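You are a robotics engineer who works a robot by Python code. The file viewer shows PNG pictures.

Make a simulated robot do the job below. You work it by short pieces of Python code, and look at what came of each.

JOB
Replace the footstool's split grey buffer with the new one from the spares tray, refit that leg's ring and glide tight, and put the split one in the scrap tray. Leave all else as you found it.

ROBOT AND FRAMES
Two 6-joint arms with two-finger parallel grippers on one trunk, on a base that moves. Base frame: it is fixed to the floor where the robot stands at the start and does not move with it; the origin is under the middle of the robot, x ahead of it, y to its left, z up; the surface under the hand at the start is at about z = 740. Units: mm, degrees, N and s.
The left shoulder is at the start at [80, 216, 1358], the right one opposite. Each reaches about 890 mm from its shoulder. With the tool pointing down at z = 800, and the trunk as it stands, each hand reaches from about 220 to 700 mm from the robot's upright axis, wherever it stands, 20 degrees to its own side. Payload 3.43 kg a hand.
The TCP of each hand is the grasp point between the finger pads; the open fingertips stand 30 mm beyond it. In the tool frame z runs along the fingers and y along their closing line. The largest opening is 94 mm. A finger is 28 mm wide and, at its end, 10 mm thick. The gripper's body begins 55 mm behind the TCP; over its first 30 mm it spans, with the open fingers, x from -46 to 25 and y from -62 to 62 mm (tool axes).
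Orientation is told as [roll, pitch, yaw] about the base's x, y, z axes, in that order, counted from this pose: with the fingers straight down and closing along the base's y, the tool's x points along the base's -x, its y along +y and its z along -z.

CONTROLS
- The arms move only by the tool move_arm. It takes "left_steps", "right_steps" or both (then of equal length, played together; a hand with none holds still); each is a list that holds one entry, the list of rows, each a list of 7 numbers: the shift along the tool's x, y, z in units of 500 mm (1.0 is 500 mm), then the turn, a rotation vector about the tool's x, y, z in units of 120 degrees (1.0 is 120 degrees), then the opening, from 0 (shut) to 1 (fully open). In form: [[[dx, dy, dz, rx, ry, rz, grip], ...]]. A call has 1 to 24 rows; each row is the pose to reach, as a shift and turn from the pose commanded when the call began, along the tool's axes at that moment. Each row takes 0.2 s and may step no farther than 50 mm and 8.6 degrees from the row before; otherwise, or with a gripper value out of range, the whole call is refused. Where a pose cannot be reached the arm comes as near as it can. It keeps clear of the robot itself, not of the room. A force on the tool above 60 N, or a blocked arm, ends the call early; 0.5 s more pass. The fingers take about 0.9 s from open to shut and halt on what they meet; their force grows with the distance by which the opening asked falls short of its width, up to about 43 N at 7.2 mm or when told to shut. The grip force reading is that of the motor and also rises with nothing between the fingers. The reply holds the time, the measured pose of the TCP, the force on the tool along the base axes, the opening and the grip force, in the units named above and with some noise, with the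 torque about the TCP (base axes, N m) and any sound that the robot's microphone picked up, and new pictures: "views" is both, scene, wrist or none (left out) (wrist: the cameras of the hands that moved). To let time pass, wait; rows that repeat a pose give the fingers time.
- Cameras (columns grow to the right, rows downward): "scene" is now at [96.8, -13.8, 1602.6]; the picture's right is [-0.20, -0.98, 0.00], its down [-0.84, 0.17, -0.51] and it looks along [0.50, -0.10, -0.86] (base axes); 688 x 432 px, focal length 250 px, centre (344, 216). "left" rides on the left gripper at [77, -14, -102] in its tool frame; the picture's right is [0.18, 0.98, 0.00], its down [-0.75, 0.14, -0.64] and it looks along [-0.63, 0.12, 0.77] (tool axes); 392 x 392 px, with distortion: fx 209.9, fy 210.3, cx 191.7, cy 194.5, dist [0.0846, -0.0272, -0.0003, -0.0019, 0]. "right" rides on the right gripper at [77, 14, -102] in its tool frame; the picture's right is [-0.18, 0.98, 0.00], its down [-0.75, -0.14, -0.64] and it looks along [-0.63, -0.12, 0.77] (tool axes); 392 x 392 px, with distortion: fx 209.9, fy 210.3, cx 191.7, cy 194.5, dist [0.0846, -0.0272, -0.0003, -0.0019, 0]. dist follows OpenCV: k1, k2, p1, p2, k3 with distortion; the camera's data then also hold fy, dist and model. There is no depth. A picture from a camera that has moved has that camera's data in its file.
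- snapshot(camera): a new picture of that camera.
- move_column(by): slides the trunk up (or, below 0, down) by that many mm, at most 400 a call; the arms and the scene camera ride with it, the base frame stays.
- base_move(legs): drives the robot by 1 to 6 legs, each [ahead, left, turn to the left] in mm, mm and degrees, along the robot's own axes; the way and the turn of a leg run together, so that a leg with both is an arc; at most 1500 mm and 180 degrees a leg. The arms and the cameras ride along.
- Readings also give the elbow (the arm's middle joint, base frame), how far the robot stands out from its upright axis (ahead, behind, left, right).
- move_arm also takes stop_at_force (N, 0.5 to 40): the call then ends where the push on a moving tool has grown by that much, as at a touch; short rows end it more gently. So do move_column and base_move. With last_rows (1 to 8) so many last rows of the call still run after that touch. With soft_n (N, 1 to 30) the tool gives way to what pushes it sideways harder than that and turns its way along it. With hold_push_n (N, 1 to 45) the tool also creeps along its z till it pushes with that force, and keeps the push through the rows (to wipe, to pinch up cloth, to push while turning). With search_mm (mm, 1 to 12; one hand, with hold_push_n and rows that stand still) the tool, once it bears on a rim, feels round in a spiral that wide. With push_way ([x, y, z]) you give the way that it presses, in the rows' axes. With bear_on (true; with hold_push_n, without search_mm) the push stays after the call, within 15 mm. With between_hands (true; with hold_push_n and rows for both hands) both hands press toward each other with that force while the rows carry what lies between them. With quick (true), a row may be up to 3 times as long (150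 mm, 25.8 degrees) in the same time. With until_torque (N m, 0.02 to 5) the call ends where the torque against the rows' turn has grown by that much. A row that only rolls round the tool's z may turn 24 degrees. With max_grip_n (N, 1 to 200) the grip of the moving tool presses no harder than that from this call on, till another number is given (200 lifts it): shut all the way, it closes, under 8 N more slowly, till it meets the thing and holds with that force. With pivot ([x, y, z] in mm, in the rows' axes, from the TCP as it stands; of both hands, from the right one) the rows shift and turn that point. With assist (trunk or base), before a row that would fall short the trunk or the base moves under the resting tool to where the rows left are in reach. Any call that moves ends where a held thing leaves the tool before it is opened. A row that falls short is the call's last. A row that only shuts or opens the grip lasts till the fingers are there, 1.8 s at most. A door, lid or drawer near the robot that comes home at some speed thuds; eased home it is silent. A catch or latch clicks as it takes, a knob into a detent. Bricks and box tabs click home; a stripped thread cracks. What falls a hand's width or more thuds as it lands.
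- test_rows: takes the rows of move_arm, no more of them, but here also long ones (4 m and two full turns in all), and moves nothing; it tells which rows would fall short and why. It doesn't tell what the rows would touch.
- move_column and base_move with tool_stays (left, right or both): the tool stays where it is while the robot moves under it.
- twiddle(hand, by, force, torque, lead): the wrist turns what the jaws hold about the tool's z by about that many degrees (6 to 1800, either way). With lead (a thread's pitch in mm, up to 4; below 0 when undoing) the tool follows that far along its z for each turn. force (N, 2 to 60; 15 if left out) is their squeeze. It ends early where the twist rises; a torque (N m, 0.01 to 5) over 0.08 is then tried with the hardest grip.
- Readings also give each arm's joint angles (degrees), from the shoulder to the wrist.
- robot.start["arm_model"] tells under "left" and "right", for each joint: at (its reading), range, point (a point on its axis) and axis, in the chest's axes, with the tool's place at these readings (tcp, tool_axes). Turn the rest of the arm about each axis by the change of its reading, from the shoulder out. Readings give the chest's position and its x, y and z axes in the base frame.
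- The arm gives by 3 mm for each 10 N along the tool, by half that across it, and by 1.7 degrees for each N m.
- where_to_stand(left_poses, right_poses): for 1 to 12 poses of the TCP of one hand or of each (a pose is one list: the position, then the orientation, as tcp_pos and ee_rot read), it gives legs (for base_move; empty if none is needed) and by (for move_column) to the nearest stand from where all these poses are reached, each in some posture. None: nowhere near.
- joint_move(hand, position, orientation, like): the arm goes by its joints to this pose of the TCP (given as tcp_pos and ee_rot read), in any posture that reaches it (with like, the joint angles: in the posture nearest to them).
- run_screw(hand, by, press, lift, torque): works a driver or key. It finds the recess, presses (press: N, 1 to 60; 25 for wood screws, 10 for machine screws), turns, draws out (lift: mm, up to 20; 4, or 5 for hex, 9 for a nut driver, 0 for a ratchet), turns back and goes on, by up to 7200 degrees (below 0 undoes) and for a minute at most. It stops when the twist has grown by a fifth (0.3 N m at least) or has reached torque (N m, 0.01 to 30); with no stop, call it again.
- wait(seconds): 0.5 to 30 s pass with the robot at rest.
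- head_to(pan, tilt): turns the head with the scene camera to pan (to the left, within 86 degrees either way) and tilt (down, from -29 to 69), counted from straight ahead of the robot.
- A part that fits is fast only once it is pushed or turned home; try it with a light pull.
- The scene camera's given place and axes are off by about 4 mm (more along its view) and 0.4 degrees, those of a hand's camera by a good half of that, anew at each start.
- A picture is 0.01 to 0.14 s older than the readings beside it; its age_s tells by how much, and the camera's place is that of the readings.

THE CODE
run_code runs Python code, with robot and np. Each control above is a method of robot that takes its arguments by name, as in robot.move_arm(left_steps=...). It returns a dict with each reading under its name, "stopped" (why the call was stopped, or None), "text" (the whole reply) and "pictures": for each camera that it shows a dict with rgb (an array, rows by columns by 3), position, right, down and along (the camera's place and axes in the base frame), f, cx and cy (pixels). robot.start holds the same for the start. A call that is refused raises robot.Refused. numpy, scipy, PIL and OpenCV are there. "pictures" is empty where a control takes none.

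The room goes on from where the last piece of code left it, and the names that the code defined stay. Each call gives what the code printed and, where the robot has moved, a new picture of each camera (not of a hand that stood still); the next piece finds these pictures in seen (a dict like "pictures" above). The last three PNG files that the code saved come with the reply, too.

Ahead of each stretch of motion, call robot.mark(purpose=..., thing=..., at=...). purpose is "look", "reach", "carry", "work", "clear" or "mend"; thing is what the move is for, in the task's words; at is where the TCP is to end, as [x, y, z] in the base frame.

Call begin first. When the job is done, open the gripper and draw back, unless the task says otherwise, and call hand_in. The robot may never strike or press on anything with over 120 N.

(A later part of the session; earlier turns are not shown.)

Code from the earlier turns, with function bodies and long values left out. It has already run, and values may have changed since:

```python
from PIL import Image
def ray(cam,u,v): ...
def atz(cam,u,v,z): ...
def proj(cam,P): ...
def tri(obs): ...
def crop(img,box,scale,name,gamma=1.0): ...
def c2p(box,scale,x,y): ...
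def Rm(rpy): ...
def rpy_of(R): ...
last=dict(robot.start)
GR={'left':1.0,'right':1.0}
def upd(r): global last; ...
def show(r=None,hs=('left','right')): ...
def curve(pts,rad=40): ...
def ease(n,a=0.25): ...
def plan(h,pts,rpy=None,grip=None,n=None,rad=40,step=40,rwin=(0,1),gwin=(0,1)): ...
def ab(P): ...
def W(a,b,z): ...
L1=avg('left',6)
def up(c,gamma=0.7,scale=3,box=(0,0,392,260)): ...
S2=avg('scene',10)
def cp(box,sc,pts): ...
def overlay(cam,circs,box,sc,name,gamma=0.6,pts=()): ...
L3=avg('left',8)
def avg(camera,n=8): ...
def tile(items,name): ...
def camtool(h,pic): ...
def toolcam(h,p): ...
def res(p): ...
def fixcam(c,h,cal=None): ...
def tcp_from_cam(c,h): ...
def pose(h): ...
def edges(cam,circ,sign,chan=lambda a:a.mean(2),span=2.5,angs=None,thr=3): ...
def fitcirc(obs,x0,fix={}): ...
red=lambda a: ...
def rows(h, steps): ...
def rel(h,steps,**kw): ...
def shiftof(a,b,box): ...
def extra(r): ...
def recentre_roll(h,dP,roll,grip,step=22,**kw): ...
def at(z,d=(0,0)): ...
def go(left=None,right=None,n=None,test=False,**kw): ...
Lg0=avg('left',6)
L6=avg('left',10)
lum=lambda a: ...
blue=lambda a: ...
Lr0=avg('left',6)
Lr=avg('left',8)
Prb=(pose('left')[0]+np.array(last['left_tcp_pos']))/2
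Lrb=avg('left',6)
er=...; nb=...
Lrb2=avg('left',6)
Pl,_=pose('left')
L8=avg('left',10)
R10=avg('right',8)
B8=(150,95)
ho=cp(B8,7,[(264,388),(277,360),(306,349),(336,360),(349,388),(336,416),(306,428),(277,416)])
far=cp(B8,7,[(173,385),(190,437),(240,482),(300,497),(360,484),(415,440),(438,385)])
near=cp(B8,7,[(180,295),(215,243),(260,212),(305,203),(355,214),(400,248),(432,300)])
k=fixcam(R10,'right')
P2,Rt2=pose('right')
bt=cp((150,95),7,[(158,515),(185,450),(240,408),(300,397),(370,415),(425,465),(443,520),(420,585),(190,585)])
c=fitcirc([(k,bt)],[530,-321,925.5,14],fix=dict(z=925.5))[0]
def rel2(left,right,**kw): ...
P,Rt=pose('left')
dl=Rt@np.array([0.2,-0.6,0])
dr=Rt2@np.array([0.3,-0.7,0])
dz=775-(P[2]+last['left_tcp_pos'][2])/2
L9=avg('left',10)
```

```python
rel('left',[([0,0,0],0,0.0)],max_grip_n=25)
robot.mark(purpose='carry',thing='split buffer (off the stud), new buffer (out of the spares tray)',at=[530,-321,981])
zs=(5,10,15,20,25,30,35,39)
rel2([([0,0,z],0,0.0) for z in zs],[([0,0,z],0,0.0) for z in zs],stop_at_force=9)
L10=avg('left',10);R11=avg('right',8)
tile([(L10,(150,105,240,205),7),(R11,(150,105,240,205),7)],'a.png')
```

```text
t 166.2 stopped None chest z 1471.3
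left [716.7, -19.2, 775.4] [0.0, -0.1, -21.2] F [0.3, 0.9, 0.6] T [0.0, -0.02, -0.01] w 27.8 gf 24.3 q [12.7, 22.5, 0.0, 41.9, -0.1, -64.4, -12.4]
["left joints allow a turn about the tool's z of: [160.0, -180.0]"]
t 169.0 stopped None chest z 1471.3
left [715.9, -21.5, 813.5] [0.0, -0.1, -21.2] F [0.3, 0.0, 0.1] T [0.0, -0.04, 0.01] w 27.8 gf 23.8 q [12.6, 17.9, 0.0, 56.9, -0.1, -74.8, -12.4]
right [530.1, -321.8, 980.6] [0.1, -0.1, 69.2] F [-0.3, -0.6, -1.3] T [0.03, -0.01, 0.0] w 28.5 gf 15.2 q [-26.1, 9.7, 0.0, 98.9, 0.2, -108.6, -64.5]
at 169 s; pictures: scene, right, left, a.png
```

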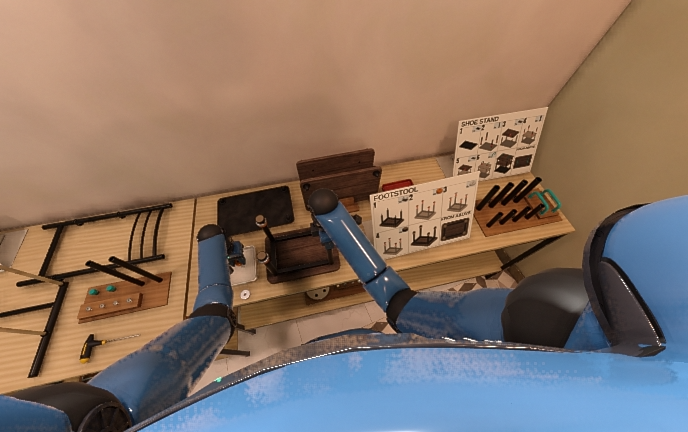

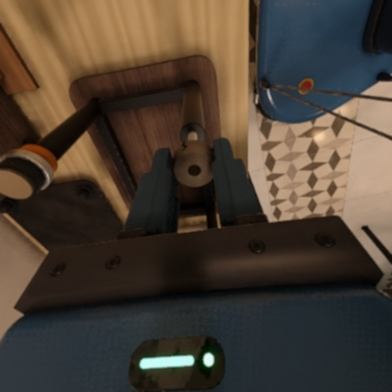

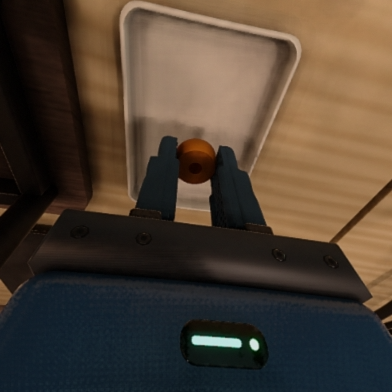

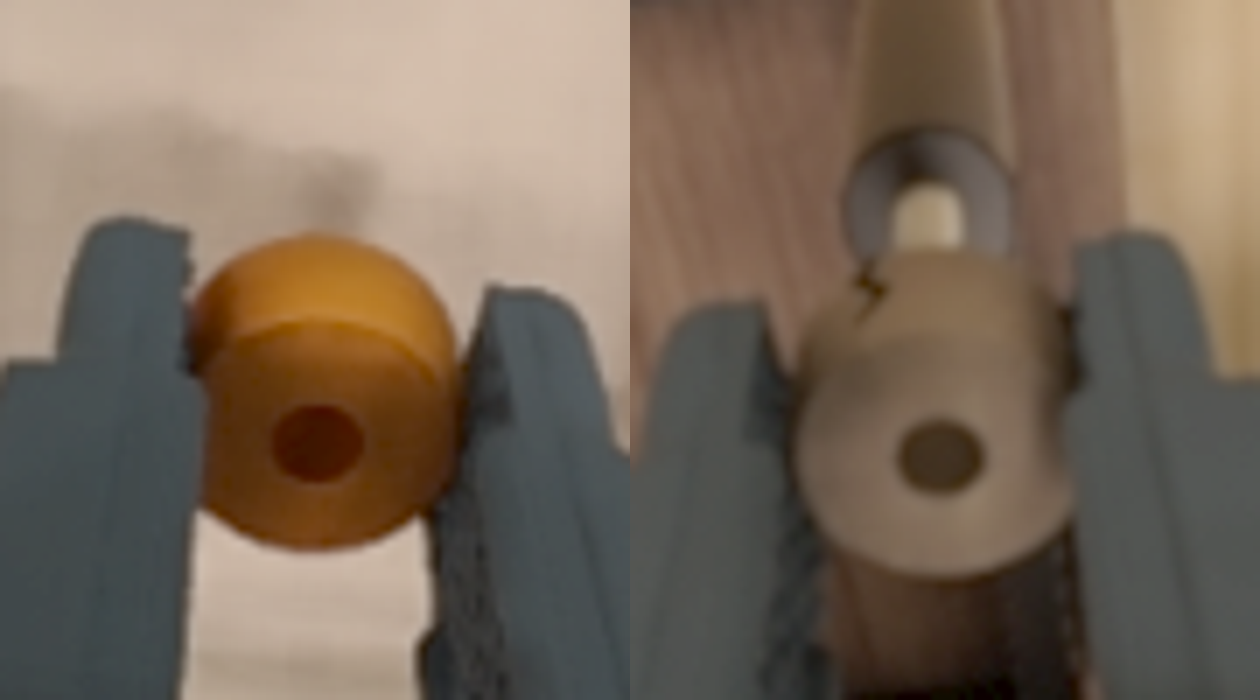

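```python
AX=np.array([530.2,-321.4,0])
robot.mark(purpose='carry',thing='new buffer',at=[530.2,-321.4,942])
Pr_,_=pose('right')
go(left=dict(pts=[W(676,242,950),W(668,110,994),at(996),at(981)],rpy=[0,0,-21.2],rad=50,step=42),
   right=dict(pts=[Pr_+[0,0,12],W(590,-355,997)],rpy=[0,0,-21.2],rad=10),n=17)
L11=avg('left',12);crop(L11['rgb'],(145,95,245,205),9,'a.png',0.6)
```

```text
t 173.2 stopped None chest z 1471.3
left [528.4, -320.9, 979.0] [0.0, -0.1, -21.2] F [-0.1, 0.2, -0.2] T [-0.01, -0.01, 0.01] w 27.8 gf 23.9 q [-34.4, 15.0, 0.0, 91.2, -0.1, -106.2, 34.6]
right [423.0, -543.6, 996.0] [0.0, -0.2, -21.0] F [1.0, 0.4, 0.3] T [0.02, 0.0, -0.02] w 28.5 gf 15.9 q [10.7, 2.0, 0.0, 111.2, 0.0, -112.9, -11.2]
at 173 s; pictures: scene, right, left, a.png
```

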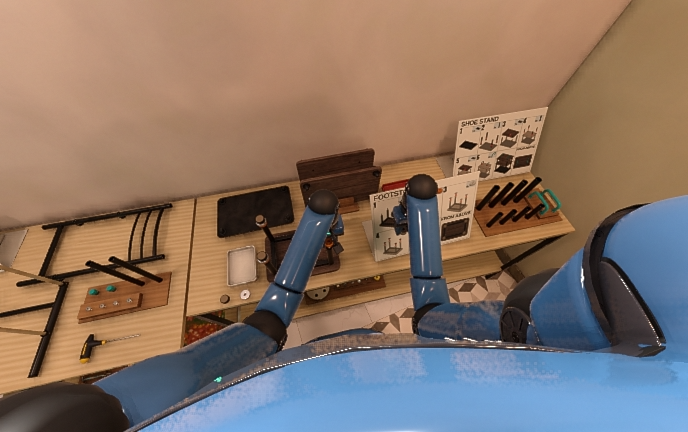

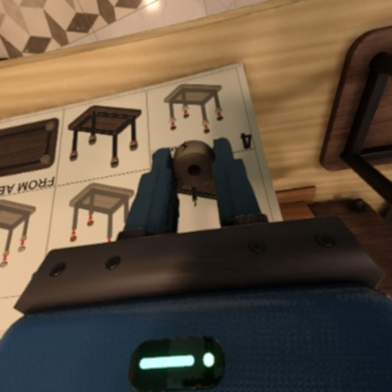

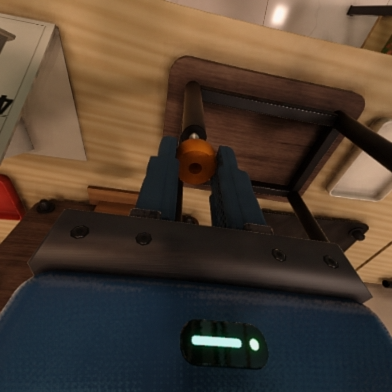

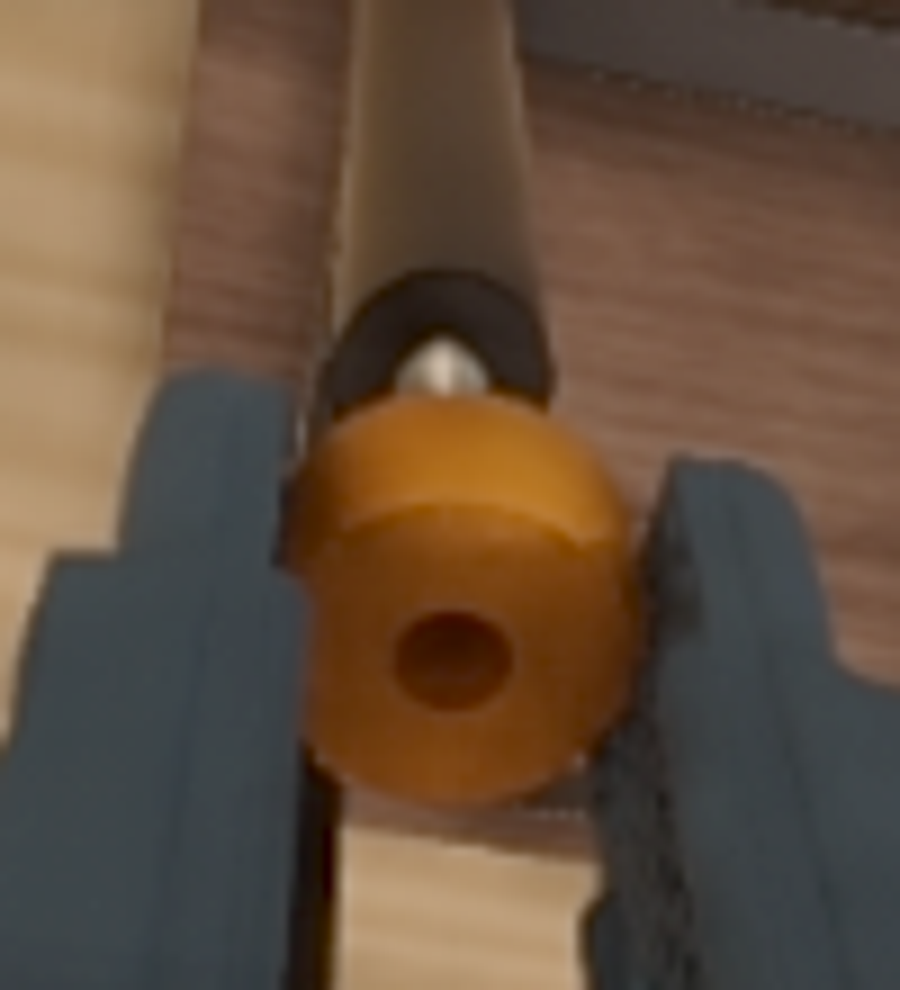

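```python
k=fixcam(L11,'left');P,Rt=pose('left');print(P);B11=(145,95)
ho=cp(B11,9,[(393,661),(410,625),(453,610),(497,625),(513,661),(496,697),(453,712),(410,697)])
lt=cp(B11,9,[(327,390),(338,335),(380,287),(440,268),(500,285),(540,330),(553,385)])
T=lambda c:(Rt.T@(np.array(c[:3])-P)).round(2)
for dz in(17.5,18.5,19.5):
    h=fitcirc([(k,ho)],[530,-321,P[2]-dz,4.5],fix=dict(z=P[2]-dz))[0];print('hole',dz,T(h),h[3])
for z in(908,910,912):
    h=fitcirc([(k,lt)],[530,-321,z,11],fix=dict(z=z))[0];print('leg',z,T(h),h)
# leg top from the right camera, side-on
kr=fixcam(R11,'right');Pq,Rq=tcp_from_cam(R11,'right')
ltr=cp((150,105),7,[(212,215),(222,168),(258,137),(300,128),(345,140),(378,175),(387,215)])
for z in(908,910,912):print('leg(right cam)',fitcirc([(kr,ltr)],[530,-321,z,11],fix=dict(z=z))[0])
print('both',fitcirc([(kr,ltr),(k,lt)],[530,-321,910,11]))
# same-pose registration with the picture taken after lifting the ring
for nm,c in(('L6',L6),('Lr',Lr)):
    print(nm,tcp_from_cam(c,'left')[0].round(1),rpy_of(tcp_from_cam(c,'left')[1]).round(2),shiftof(c,L11,(160,45,240,115)),shiftof(c,L11,(280,70,370,150)),shiftof(c,L11,(10,10,110,170)))
print(rpy_of(Rt))
```

```text
[ 527.35215382 -322.06178585  978.88925334]
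hole 17.5 [ 0.56  0.13 17.5 ] 4.55
hole 18.5 [-0.07  0.27 18.5 ] 4.59
hole 19.5 [-0.69  0.41 19.5 ] 4.63
leg 908 [-1.76  0.   70.89] [ 529.05 -322.8   908.     11.  ]
leg 910 [-0.86 -0.19 68.89] [ 528.14 -322.65  910.     10.87]
leg 912 [ 4.000e-02 -3.800e-01  6.688e+01] [ 527.23 -322.5   912.     10.75]
leg(right cam) [ 529.67 -320.44  908.     10.92]
leg(right cam) [ 529.2  -321.22  910.     10.8 ]
leg(right cam) [ 528.74 -322.    912.     10.67]
both (array([ 528.15, -322.42,  911.36,   10.72]), np.float64(0.47), 14)
L6 [ 530.  -320.5  980.2] [  0.05   0.05 -21.16] [ 0.71 -0.3 ] [0.73 0.14] [ 0.48 -0.69]
Lr [ 529.6 -323.2  980. ] [  0.11   0.15 -21.14] [-0.83  0.55] [-0.23  1.02] [-0.91 -0.12]
[ -0.06051886  -0.0731242  -21.14428308]
at 173 s; pictures: none, as the robot has not moved
```

```python
robot.mark(purpose='work',thing='new buffer (onto the stud)',at=[530,-321.6,942.5])
d=Rt@np.array([-1.4,-0.2,0]);d[2]=0
zs=[1,2.5,4,5.5,7,8.5,11,15,20,25,29,32,33.5,35,36.5,38,39.5,41]
rel('left',[(d+[0,0,-z],0,0.0) for z in zs],stop_at_force=4)
L12=avg('left',10);crop(L12['rgb'],(145,95,245,205),9,'a.png',0.6);print(pose('left')[0])
```

```text
t 175.1 stopped stopped in row 7 (left hand): the force on the tool changed by as much as was asked; the commanded pose now lies on the row's line, as far along as the tool got chest z 1471.3
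left [530.0, -322.8, 972.2] [0.0, -0.1, -21.2] F [-0.1, 0.4, 1.4] T [0.05, 0.0, -0.01] w 27.8 gf 24.2 q [-34.4, 15.1, 0.0, 89.9, -0.1, -105.0, 34.5]
["left joints allow a turn about the tool's z of: [200.0, -130.0]", "stopped in row 7 (left hand): the force on the tool changed by as much as was asked; the commanded pose now lies on the row's line, as far along as the tool got"]
[ 528.61987349 -322.33700789  972.92373395]
at 175 s; pictures: scene, left, a.png
```

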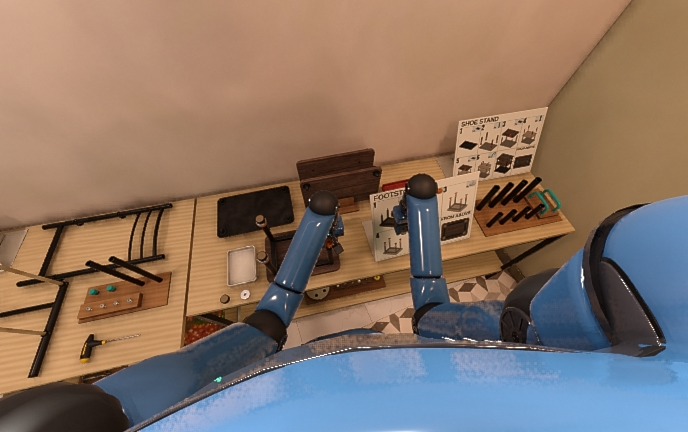

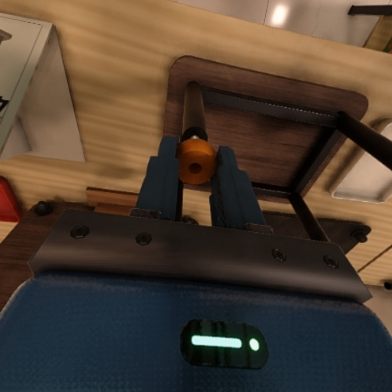

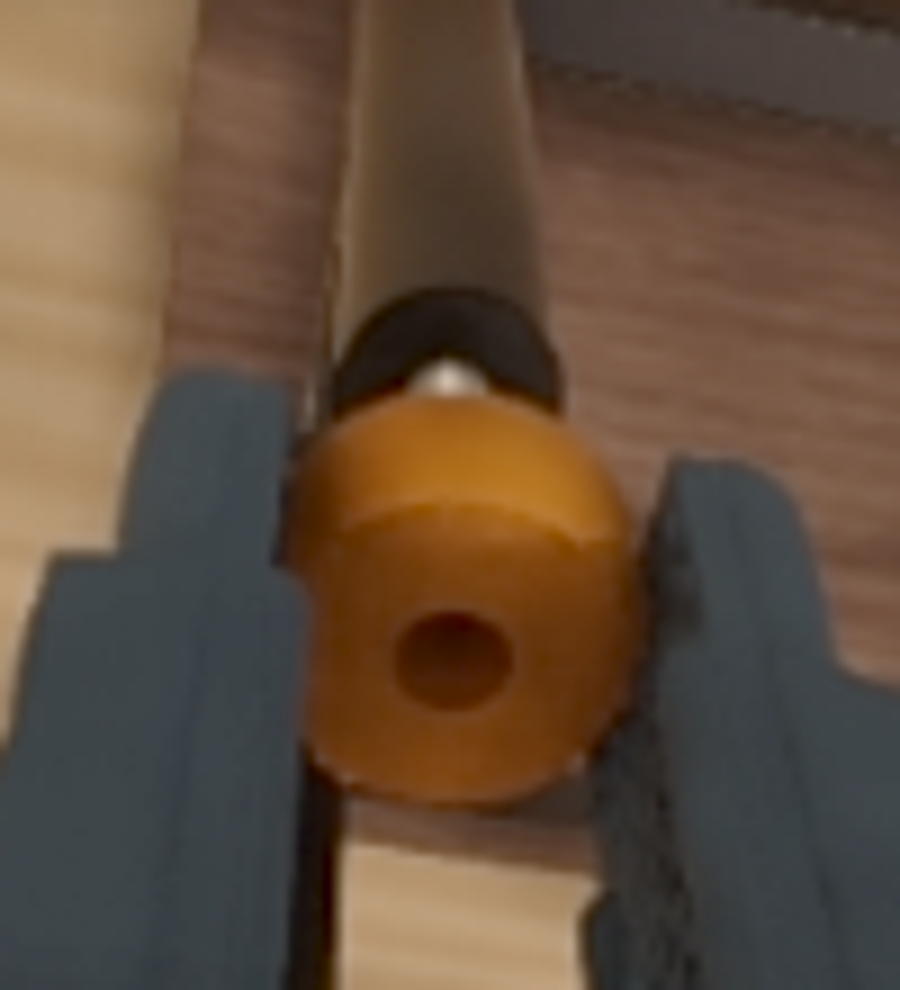

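```python
k=fixcam(L12,'left');P,Rt=pose('left')
for z in(908,909.5,911):
    c=[529,-322,z,11]
    for it in range(3):
        E=[e for e in edges(k,c,+1,lum,span=2,thr=3) if e[1]<138.5]
        c,er,n=fitcirc([(k,E)],c,fix=dict(z=z))
    print(z,T(c),c,er,n)
k1=fixcam(L11,'left');P1,R1_=tcp_from_cam(L11,'left');c1=[528.5,-322.6,909.5,11]
for it in range(3):
    E=[e for e in edges(k1,c1,+1,lum,span=2,thr=3) if e[1]<137]
    c1,er,n=fitcirc([(k1,E)],c1,fix=dict(z=909.5))
print('before',(R1_.T@(c1[:3]-P1)).round(2),c1[3])
h=[P[0],P[1],P[2]-18.5,4.6]
for it in range(3):
    h,er,n=fitcirc([(k,edges(k,h,+1,red,span=1.5,thr=3))],h,fix=dict(z=P[2]-18.5))
print('hole',T(h),h[3],er,n)
overlay(k,[c,h],(165,115,225,190),12,'a.png')
# ring on the stud, as gripped: ring centre, hole and stud tip in tool axes
k0=fixcam(Lr0,'left');P0,R0_=tcp_from_cam(Lr0,'left');Br=(155,115)
st=cp(Br,7,[(258,378),(268,359),(288,352),(309,359),(318,378),(309,397),(288,404),(268,397)])
for z in(939.5,940.5):print('stud tip at ring grasp',z,(R0_.T@(fitcirc([(k0,st)],[530,-321,z,3],fix=dict(z=z))[0][:3]-P0)).round(2))
for nm,cam in(('Lr0',Lr0),('Lg0',Lg0),('Lr',Lr)): print(nm,tcp_from_cam(cam,'left')[0].round(1),shiftof(cam,L12,(165,45,240,110)))
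```

```text
908 [-0.75  0.55 64.93] [ 529.63 -322.09  908.     11.1 ] 0.08 29
909.5 [-0.07  0.4  63.43] [ 528.94 -321.98  909.5    11.02] 0.07 29
911 [ 0.61  0.27 61.93] [ 528.26 -321.86  911.     10.94] 0.09 29
before [-1.02  0.08 69.39] 11.07
hole [-0.07  0.2  18.51] 4.49 0.07 60
stud tip at ring grasp 939.5 [ 0.24  0.79 17.55]
stud tip at ring grasp 940.5 [ 0.86  0.65 16.55]
Lr0 [ 530.4 -322.6  957. ] [ 0.42 -2.51]
Lg0 [ 529.5 -320.8  969.9] [ 0.98 -0.94]
Lr [ 529.6 -323.2  980. ] [0.2  0.15]
at 175 s; pictures: a.png
```

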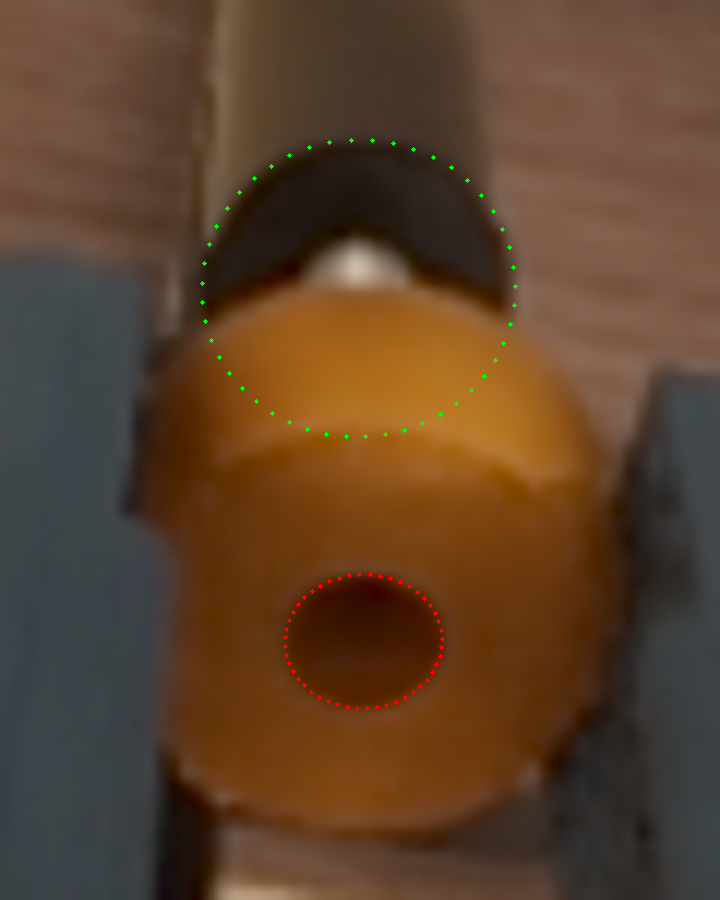

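```python
def tl(h,x,y):
    d=pose(h)[1]@np.array([x,y,0.]);d[2]=0;return d
rel('left',[(tl('left',x,y),0,0.0) for x,y in[(-0.4,0.1),(-0.7,0.2),(-1.0,0.2),(-1.1,0.2),(-1.1,0.2),(-1.1,0.2)]],hold_push_n=3)
print(pose('left')[0])
L13=avg('left',8);crop(L13['rgb'],(145,95,245,205),9,'a.png',0.6)
```

```text
t 176.7 stopped None chest z 1471.3
left [531.7, -321.6, 967.4] [0.0, -0.1, -21.2] F [0.5, -0.1, -0.2] T [-0.01, -0.03, 0.0] w 27.8 gf 23.3 q [-34.2, 15.0, 0.0, 89.1, -0.1, -104.2, 34.4]
["left joints allow a turn about the tool's z of: [200.0, -130.0]"]
[ 531.15232303 -322.88041397  968.34707748]
at 177 s; pictures: scene, left, a.png
```

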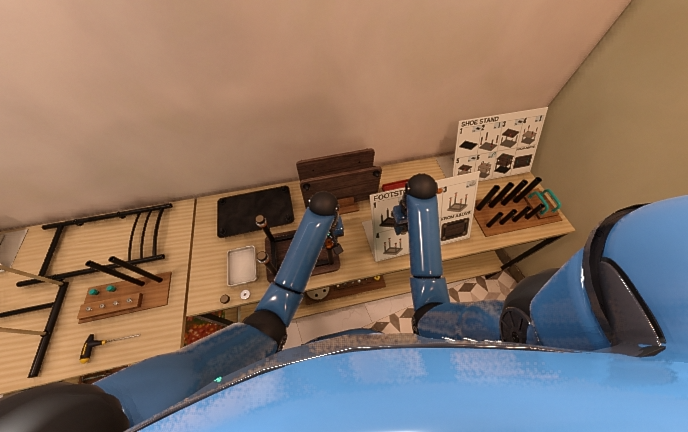

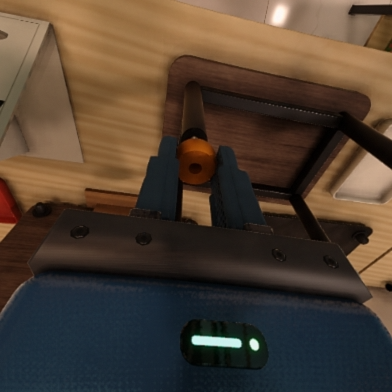

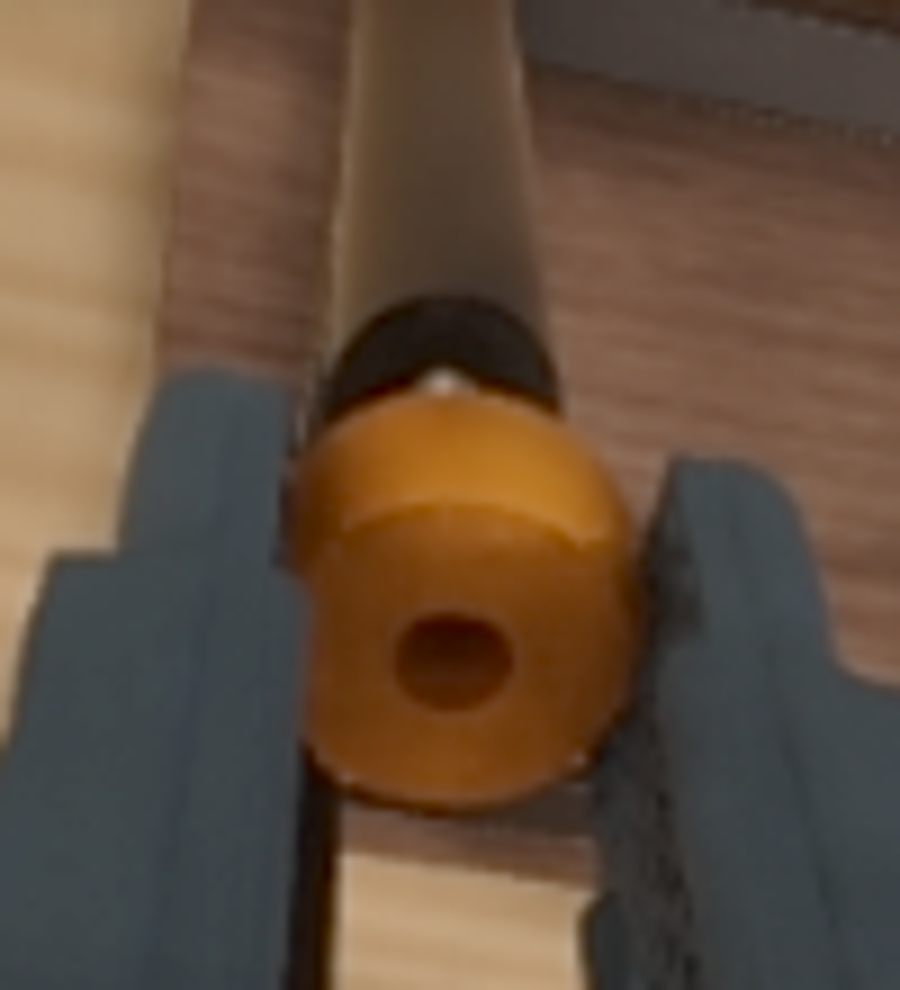

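```python
zs=[4,9,14,18,21,23,24.5,26,27.5,29,30.5]
rel('left',[([0,0,-z],0,0.0) for z in zs],stop_at_force=5)
L14=avg('left',10);crop(L14['rgb'],(145,95,245,205),9,'a.png',0.6);print(pose('left')[0])
```

```text
t 179.4 stopped stopped in row 11 (left hand): the force on the tool changed by as much as was asked; the commanded pose now lies on the row's line, as far along as the tool got chest z 1471.2
left [530.2, -322.8, 941.7] [0.0, -0.1, -21.2] F [-0.8, -0.7, 0.4] T [0.01, -0.01, -0.02] w 27.8 gf 23.8 q [-34.2, 14.7, 0.0, 84.9, -0.1, -99.6, 34.4]
["left joints allow a turn about the tool's z of: [200.0, -130.0]", "stopped in row 11 (left hand): the force on the tool changed by as much as was asked; the commanded pose now lies on the row's line, as far along as the tool got"]
[ 531.638028   -322.0638      941.79739366]
at 179 s; pictures: scene, left, a.png
```

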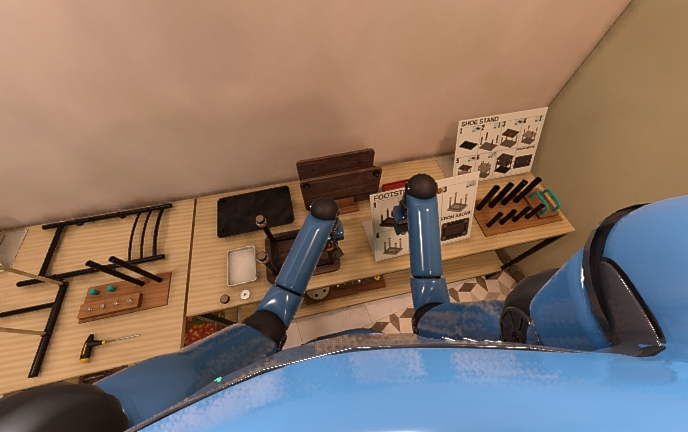

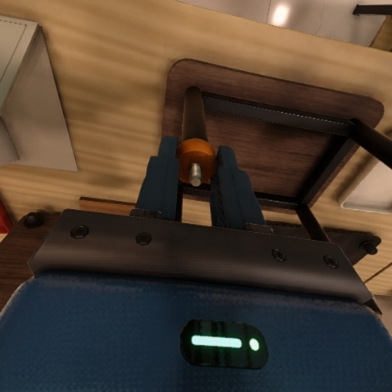

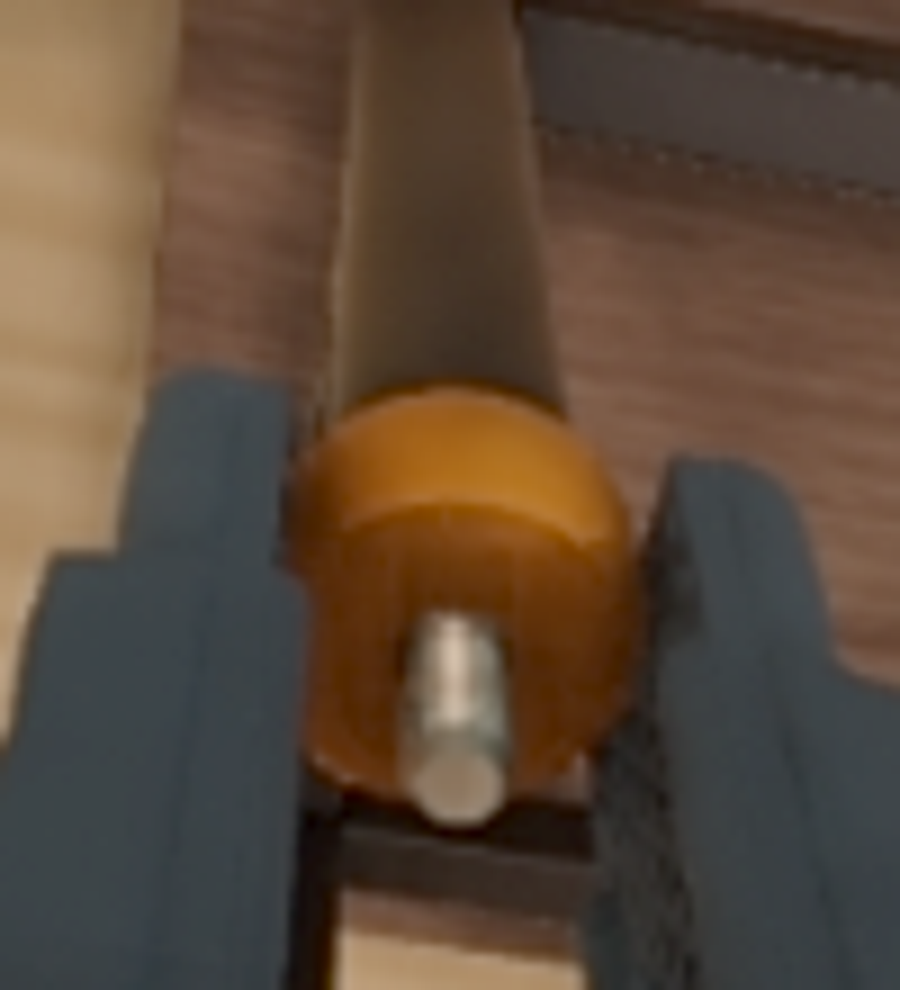

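```python
Pb=(pose('left')[0]+np.array(last['left_tcp_pos']))/2;print(Pb)
robot.mark(purpose='clear',thing='new buffer',at=[float(Pb[0]),float(Pb[1]),992])
rel('left',[([0,0,0],0,0.52)])
L15=avg('left',8)
robot.mark(purpose='reach',thing='ring',at=[605.2,15.2,772])
P,_=pose('left')
go(left=dict(pts=[[P[0],P[1],992],W(560,0,992),W(552,165,990),W(557,232,915),[605.2,15.2,776]],rpy=[0,0,-21.1],rad=35,step=44))
L16=avg('left',10)
tile([(Lrb2,(160,120,230,200),7),(L16,(160,120,230,200),7)],'a.png')
def ringfit(cam,zrel,r=17.9):
    k=fixcam(cam,'left');P,Rt=tcp_from_cam(cam,'left');h=[P[0],P[1],P[2]-zrel,4.7]
    for it in range(4):
        h,er,n=fitcirc([(k,edges(k,h,+1,lum,span=2.5 if it<2 else 1.2,thr=4))],h,fix=dict(z=P[2]-zrel))
    return (Rt.T@(h[:3]-P)).round(2),h[3],er,n
P,_=pose('left');z16=(P[2]+last['left_tcp_pos'][2])/2
print('held',ringfit(Lr,23.3),ringfit(Lrb,23.3),'released',ringfit(Lrb2,23.3),'now',ringfit(L16,23.3+z16-771.5),z16)
```

```text
[ 530.919014   -322.4319      941.74869683]
t 180.2 stopped None chest z 1471.3
left [530.5, -322.9, 941.4] [0.0, -0.1, -21.2] F [-0.2, -0.1, -0.1] T [0.01, 0.03, 0.02] w 48.5 gf 0.0 q [-34.2, 14.7, 0.0, 84.8, -0.1, -99.6, 34.4]
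["left joints allow a turn about the tool's z of: [200.0, -130.0]"]
t 184.0 stopped None chest z 1471.3
left [604.7, 16.1, 776.6] [0.1, 0.4, -21.7] F [-0.2, 0.2, -0.4] T [0.03, -0.01, 0.04] w 48.5 gf 0.1 q [15.9, -0.1, 0.0, 73.3, -0.2, -73.5, -16.1]
held (array([ 0.28, -0.24, 23.3 ]), np.float64(4.38), np.float64(0.07), 60) (array([ 0.12, -0.21, 23.3 ]), np.float64(4.37), np.float64(0.07), 60) released (array([ 0. , -0.2, 23.3]), np.float64(4.38), np.float64(0.04), 60) now (array([-0.35, -0.68, 28.51]), np.float64(4.33), np.float64(0.07), 60) 776.7044536317726
at 184 s; pictures: scene, left, a.png
```

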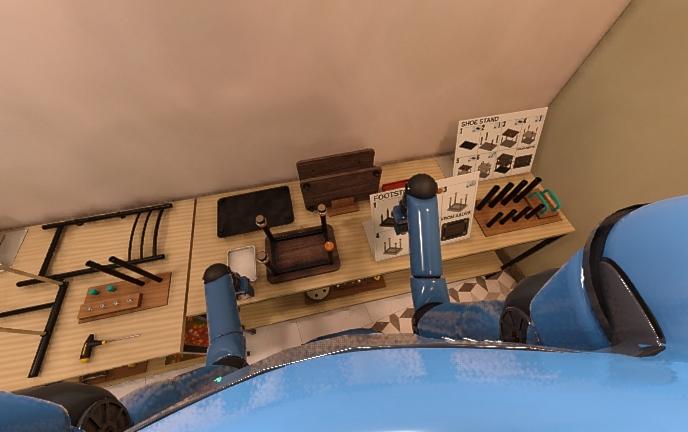

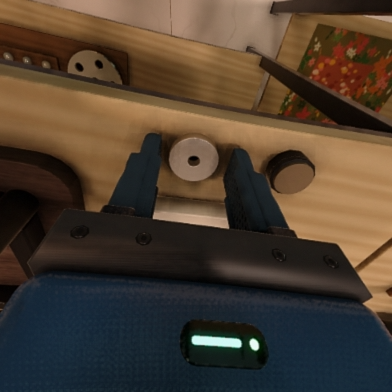

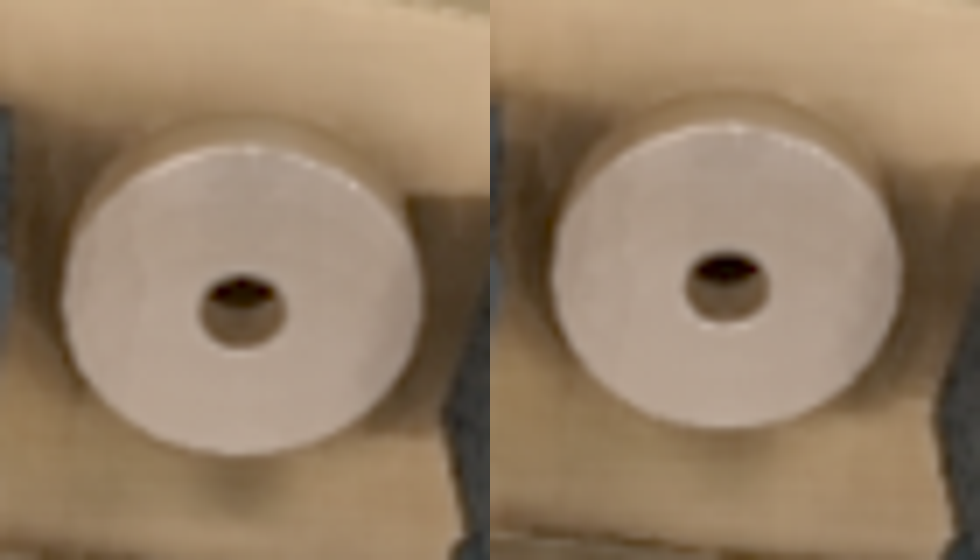

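```python
P,Rt=pose('left')
go(left=dict(pts=[P+tl('left',-0.3,-0.4)+[0,0,-4.8]],rpy=[0,0,-21.2]),n=2)
rel('left',[([0,0,0],0,0.0)],max_grip_n=22)
L17=avg('left',8);print('held',ringfit(L17,23.3),pose('left')[0])
```

```text
t 184.7 stopped None chest z 1471.3
left [606.1, 15.2, 772.1] [0.0, 0.4, -21.2] F [0.0, 0.0, -0.4] T [-0.02, -0.02, 0.01] w 48.5 gf 0.1 q [15.8, 0.3, 0.0, 72.0, -0.2, -72.6, -15.5]
t 185.9 stopped None chest z 1471.3
left [606.0, 15.5, 771.8] [0.0, 0.4, -21.2] F [-0.5, 0.0, 0.0] T [0.04, -0.03, -0.05] w 34.9 gf 19.7 q [15.8, 0.3, 0.0, 71.9, -0.2, -72.6, -15.6]
["left joints allow a turn about the tool's z of: [150.0, -180.0]"]
held (array([ 0.3 , -0.27, 23.3 ]), np.float64(4.33), np.float64(0.08), 60) [606.33474349  14.93964129 771.38888303]
at 186 s; pictures: scene, left
```

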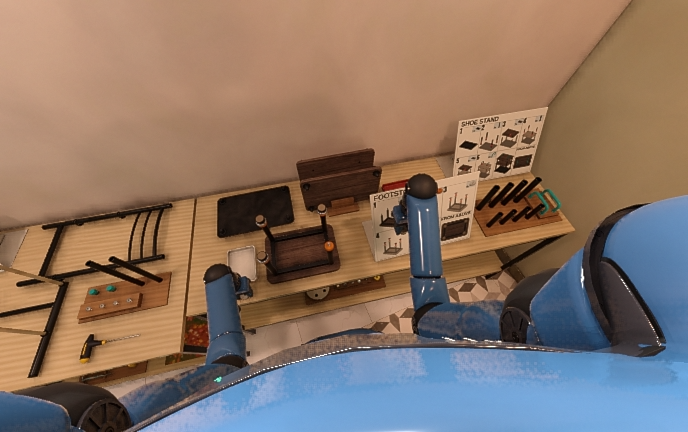

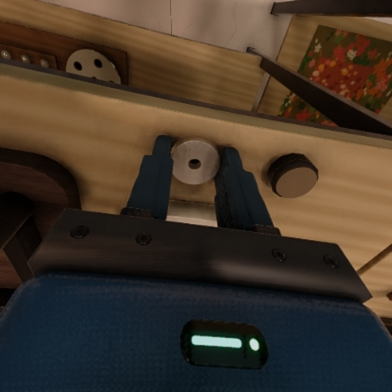

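```python
AX=np.array([530.5,-322.0,0])
robot.mark(purpose='carry',thing='ring',at=[530.5,-322,957])
go(left=dict(pts=[W(557,232,915),W(552,165,992),W(565,-20,994),at(993),at(980)],rad=40,step=44))
L18=avg('left',12);print('held',ringfit(L18,23.3),pose('left')[0],rpy_of(pose('left')[1]))
tile([(Lr,(160,105,230,195),8),(L18,(160,105,230,195),8)],'a.png')
```

```text
t 189.5 stopped None chest z 1471.3
left [528.8, -322.6, 980.9] [0.0, 0.4, -21.2] F [0.7, 0.2, -0.5] T [-0.01, 0.01, 0.01] w 34.8 gf 19.7 q [-34.3, 15.5, 0.0, 90.9, 0.1, -106.7, 34.5]
held (array([ 0.27, -0.28, 23.31]), np.float64(4.37), np.float64(0.06), 60) [ 529.59491845 -322.32778373  981.32302821] [ 4.03907994e-03  2.74178575e-01 -2.12121057e+01]
at 190 s; pictures: scene, left, a.png
```

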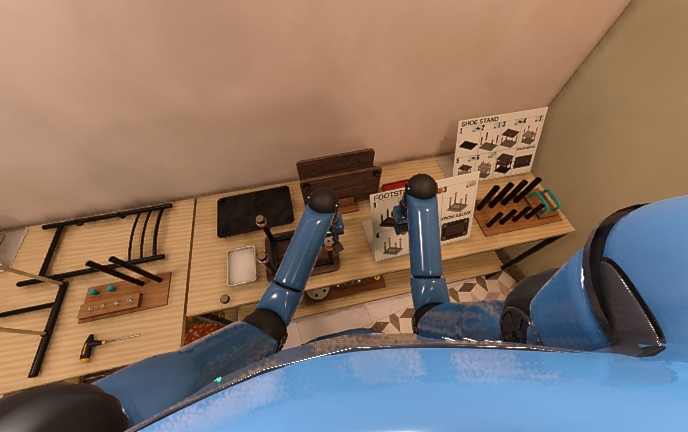

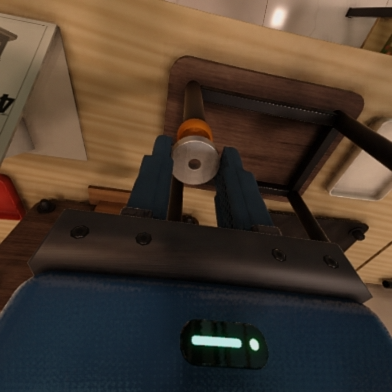

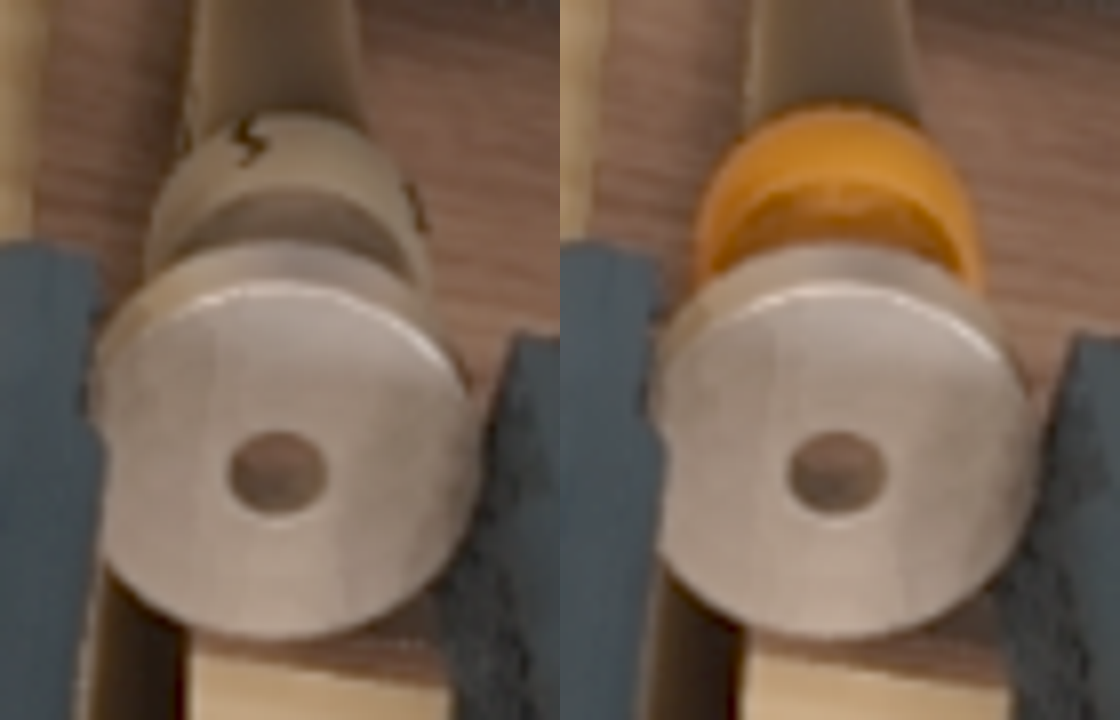

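```python
orange=lambda a:a[...,0]-a[...,2]
def outline(cam,z,r,vmax,x0=(530.5,-322)):
    k=fixcam(cam,'left');P,Rt=tcp_from_cam(cam,'left');c=[x0[0],x0[1],z,r]
    for it in range(4):
        E=[e for e in edges(k,c,-1,orange,span=2.5 if it<2 else 1.3,thr=6) if e[1]<vmax]
        c,er,n=fitcirc([(k,E)],c,fix=dict(z=z))
    return c,(Rt.T@(c[:3]-P)).round(2),er,n
for z in(914,916,918):
    a=outline(L18,z,14.3,137);b=outline(L15,z,14.3,160);print(z,a,b)
k=fixcam(L15,'left');P15,R15=tcp_from_cam(L15,'left')
st=cp((145,95),9,[(413,787),(427,758),(458,747),(490,758),(503,787),(490,816),(458,828),(427,816)])
k14=fixcam(L14,'left');P14,R14=tcp_from_cam(L14,'left')
print('stud tip in L14',(R14.T@(fitcirc([(k14,st)],[530,-321,939.5,3],fix=dict(z=939.5))[0][:3]-P14)).round(2))
a=overlay(fixcam(L18,'left'),[outline(L18,916,14.3,137)[0]],(160,105,230,195),8,None);b=overlay(k,[outline(L15,916,14.3,160)[0]],(160,105,230,195),8,None)
Image.fromarray(np.hstack([a,b])).save('a.png')
```

```text
914 (array([ 528.48, -322.05,  914.  ,   14.77]), array([ 0.82, -0.15, 67.33]), np.float64(0.1), 31) (array([ 528.38, -321.4 ,  914.  ,   14.05]), array([ 3.59, -0.49, 27.39]), np.float64(0.14), 33)
916 (array([ 527.57, -321.91,  916.  ,   14.58]), array([ 1.72, -0.35, 65.34]), np.float64(0.09), 31) (array([ 527.24, -321.24,  916.  ,   13.83]), array([ 4.71, -0.75, 25.38]), np.float64(0.13), 33)
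918 (array([ 526.7 , -321.76,  918.  ,   14.42]), array([ 2.6 , -0.53, 63.34]), np.float64(0.08), 31) (array([ 526.11, -321.05,  918.  ,   13.62]), array([ 5.83, -0.98, 23.38]), np.float64(0.12), 33)
stud tip in L14 [0.07 0.41 2.3 ]
at 190 s; pictures: a.png
```

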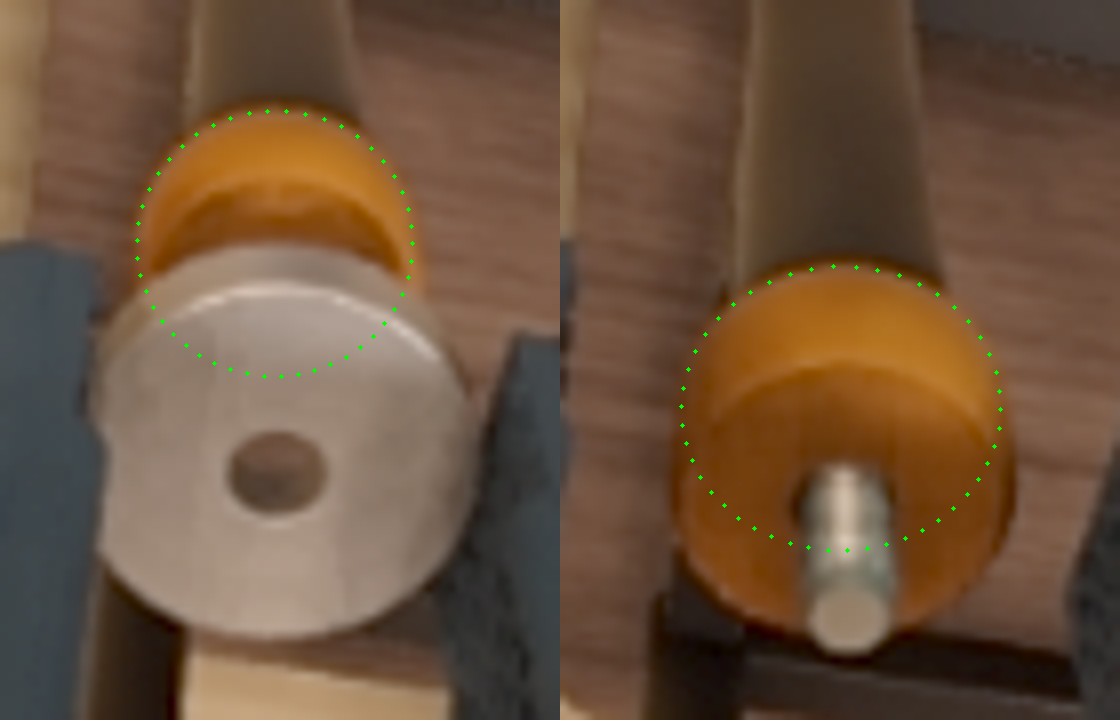

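```python
def apex(cam,zt,ztcp):
    k=fixcam(cam,'left');P,Rt=tcp_from_cam(cam,'left');z=P[2]-(ztcp-zt);c=[530.3,-322,z,13]
    for it in range(4):
        E=edges(k,c,+1,lambda a:a[...,1],span=2.5 if it<2 else 1.3,thr=2,angs=np.arange(158.8-55,158.8+56,5))
        c,er,n=fitcirc([(k,E)],c,fix=dict(z=z,r=13))
    return (Rt.T@(c[:3]-P)).round(2),er,n
print(apex(L18,924.7,981.1),apex(L15,924.7,941.5),apex(L14,924.7,941.7))
def legy(cam,z,ztcp):
    k=fixcam(cam,'left');P,Rt=tcp_from_cam(cam,'left');out=[]
    img=cam['rgb'].astype(float).mean(2)
    u,v=proj(k,[530.3,-322,z])[0];v=int(round(v));row=img[v-1:v+2].mean(0)
    print(np.round(row[int(u)-18:int(u)+19]).astype(int),int(u)-18)
# sides of the buffer
for cam,zt in((L18,981.1),(L15,941.5)):
    k=fixcam(cam,'left');P,Rt=tcp_from_cam(cam,'left');z=P[2]-(zt-918);c=[530.3,-322,z,14.4]
    E=edges(k,c,-1,orange,span=2.5,thr=5,angs=np.r_[np.arange(75,110,5),np.arange(210,245,5)])
    Q=np.array([Rt.T@(atz(k,u,v,z)-P) for u,v in E]);print(Q[:,:2].round(1).tolist())
```

```text
(array([ 0.21,  0.3 , 56.41]), np.float64(0.08), 23) (array([ 1.51,  0.02, 16.79]), np.float64(0.07), 23) (array([ 1.23, -0.03, 16.99]), np.float64(0.06), 19)
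[[0.8, 16.1], [2.1, 15.7], [3.4, 15.2], [4.6, 14.7], [5.8, 14.1], [7.0, 13.5], [8.1, 12.8], [4.4, -14.7], [3.0, -15.1], [1.5, -14.9]]
[[3.1, 14.3], [4.3, 13.9], [5.6, 13.8], [6.7, 13.1], [8.1, 13.0], [9.4, 12.6], [10.5, 11.8], [10.6, -13.6], [9.3, -14.1], [7.9, -14.5], [6.5, -14.5], [5.2, -14.8], [3.8, -14.6]]
at 190 s; pictures: none, as the robot has not moved
```

```python
robot.mark(purpose='work',thing='ring (onto the stud)',at=[530.3,-322,956.5])
d=tl('left',-0.85,0.6)
zs=[2,5,7.5,9,10.5,12,13.5,16,19,21.5,23,24.5,26,27.5,29]
rel('left',[(d+[0,0,-z],0,0.0) for z in zs],stop_at_force=4)
L19=avg('left',10);crop(L19['rgb'],(145,95,245,205),9,'a.png',0.6);print(pose('left')[0])
```

```text
t 191.1 stopped stopped in row 5 (left hand): the force on the tool changed by as much as was asked; the commanded pose now lies on the row's line, as far along as the tool got chest z 1471.3
left [531.6, -321.4, 973.0] [0.0, 0.4, -21.2] F [-0.2, -0.1, 1.1] T [0.03, 0.03, 0.02] w 34.8 gf 19.7 q [-34.0, 15.4, 0.0, 89.5, 0.2, -105.3, 34.3]
["left joints allow a turn about the tool's z of: [200.0, -130.0]", "stopped in row 5 (left hand): the force on the tool changed by as much as was asked; the commanded pose now lies on the row's line, as far along as the tool got"]
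[ 531.08666888 -321.81496877  972.81365071]
at 191 s; pictures: scene, left, a.png
```

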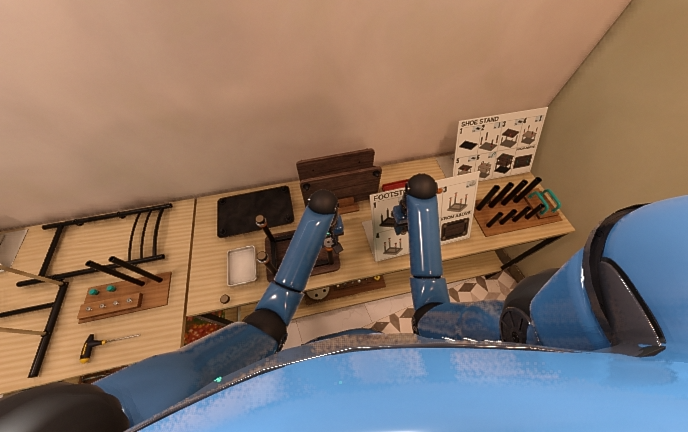

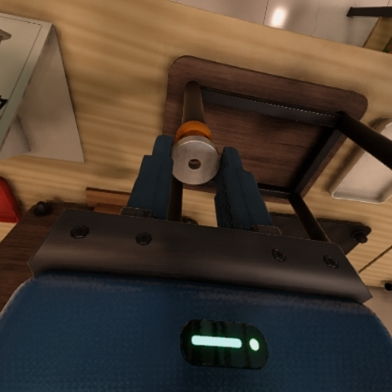

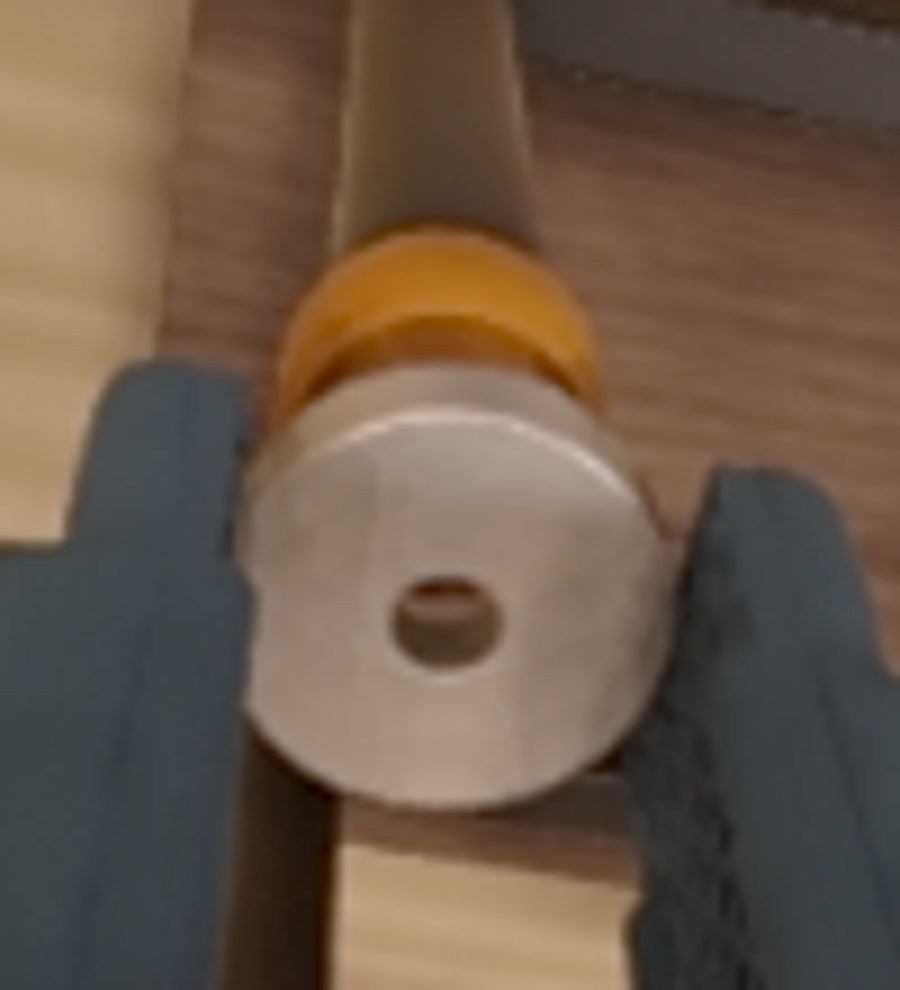

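```python
print(apex(L19,924.7,972.9),ringfit(L19,23.3))
for nm,cam in(('L12 (off)',L12),('L13 (in)',L13),('L18',L18),('Lg0',Lg0)): print(nm,rpy_of(tcp_from_cam(cam,'left')[1]).round(2),shiftof(cam,L19,(165,45,240,110)))
print(rpy_of(tcp_from_cam(L19,'left')[1]).round(2))
tile([(L12,(170,100,220,180),8),(L13,(170,100,220,180),8),(L19,(170,100,220,180),8)],'a.png')
crop(L19['rgb'],(184,153,206,175),40,'b.png',0.6)
```

```text
(array([ 1.45, -0.68, 48.21]), np.float64(0.06), 22) (array([ 0.23, -0.29, 23.31]), np.float64(4.34), np.float64(0.07), 60)
L12 (off) [  0.04  -0.09 -21.24] [ 0.15 -0.06]
L13 (in) [ 2.000e-02 -1.700e-01 -2.121e+01] [0.21 0.32]
L18 [  0.     0.27 -21.21] [ 0.23 -0.23]
Lg0 [-2.000e-02 -3.000e-02 -2.119e+01] [ 0.45 -1.09]
[ 1.00e-02  3.60e-01 -2.11e+01]
at 191 s; pictures: a.png, b.png
```

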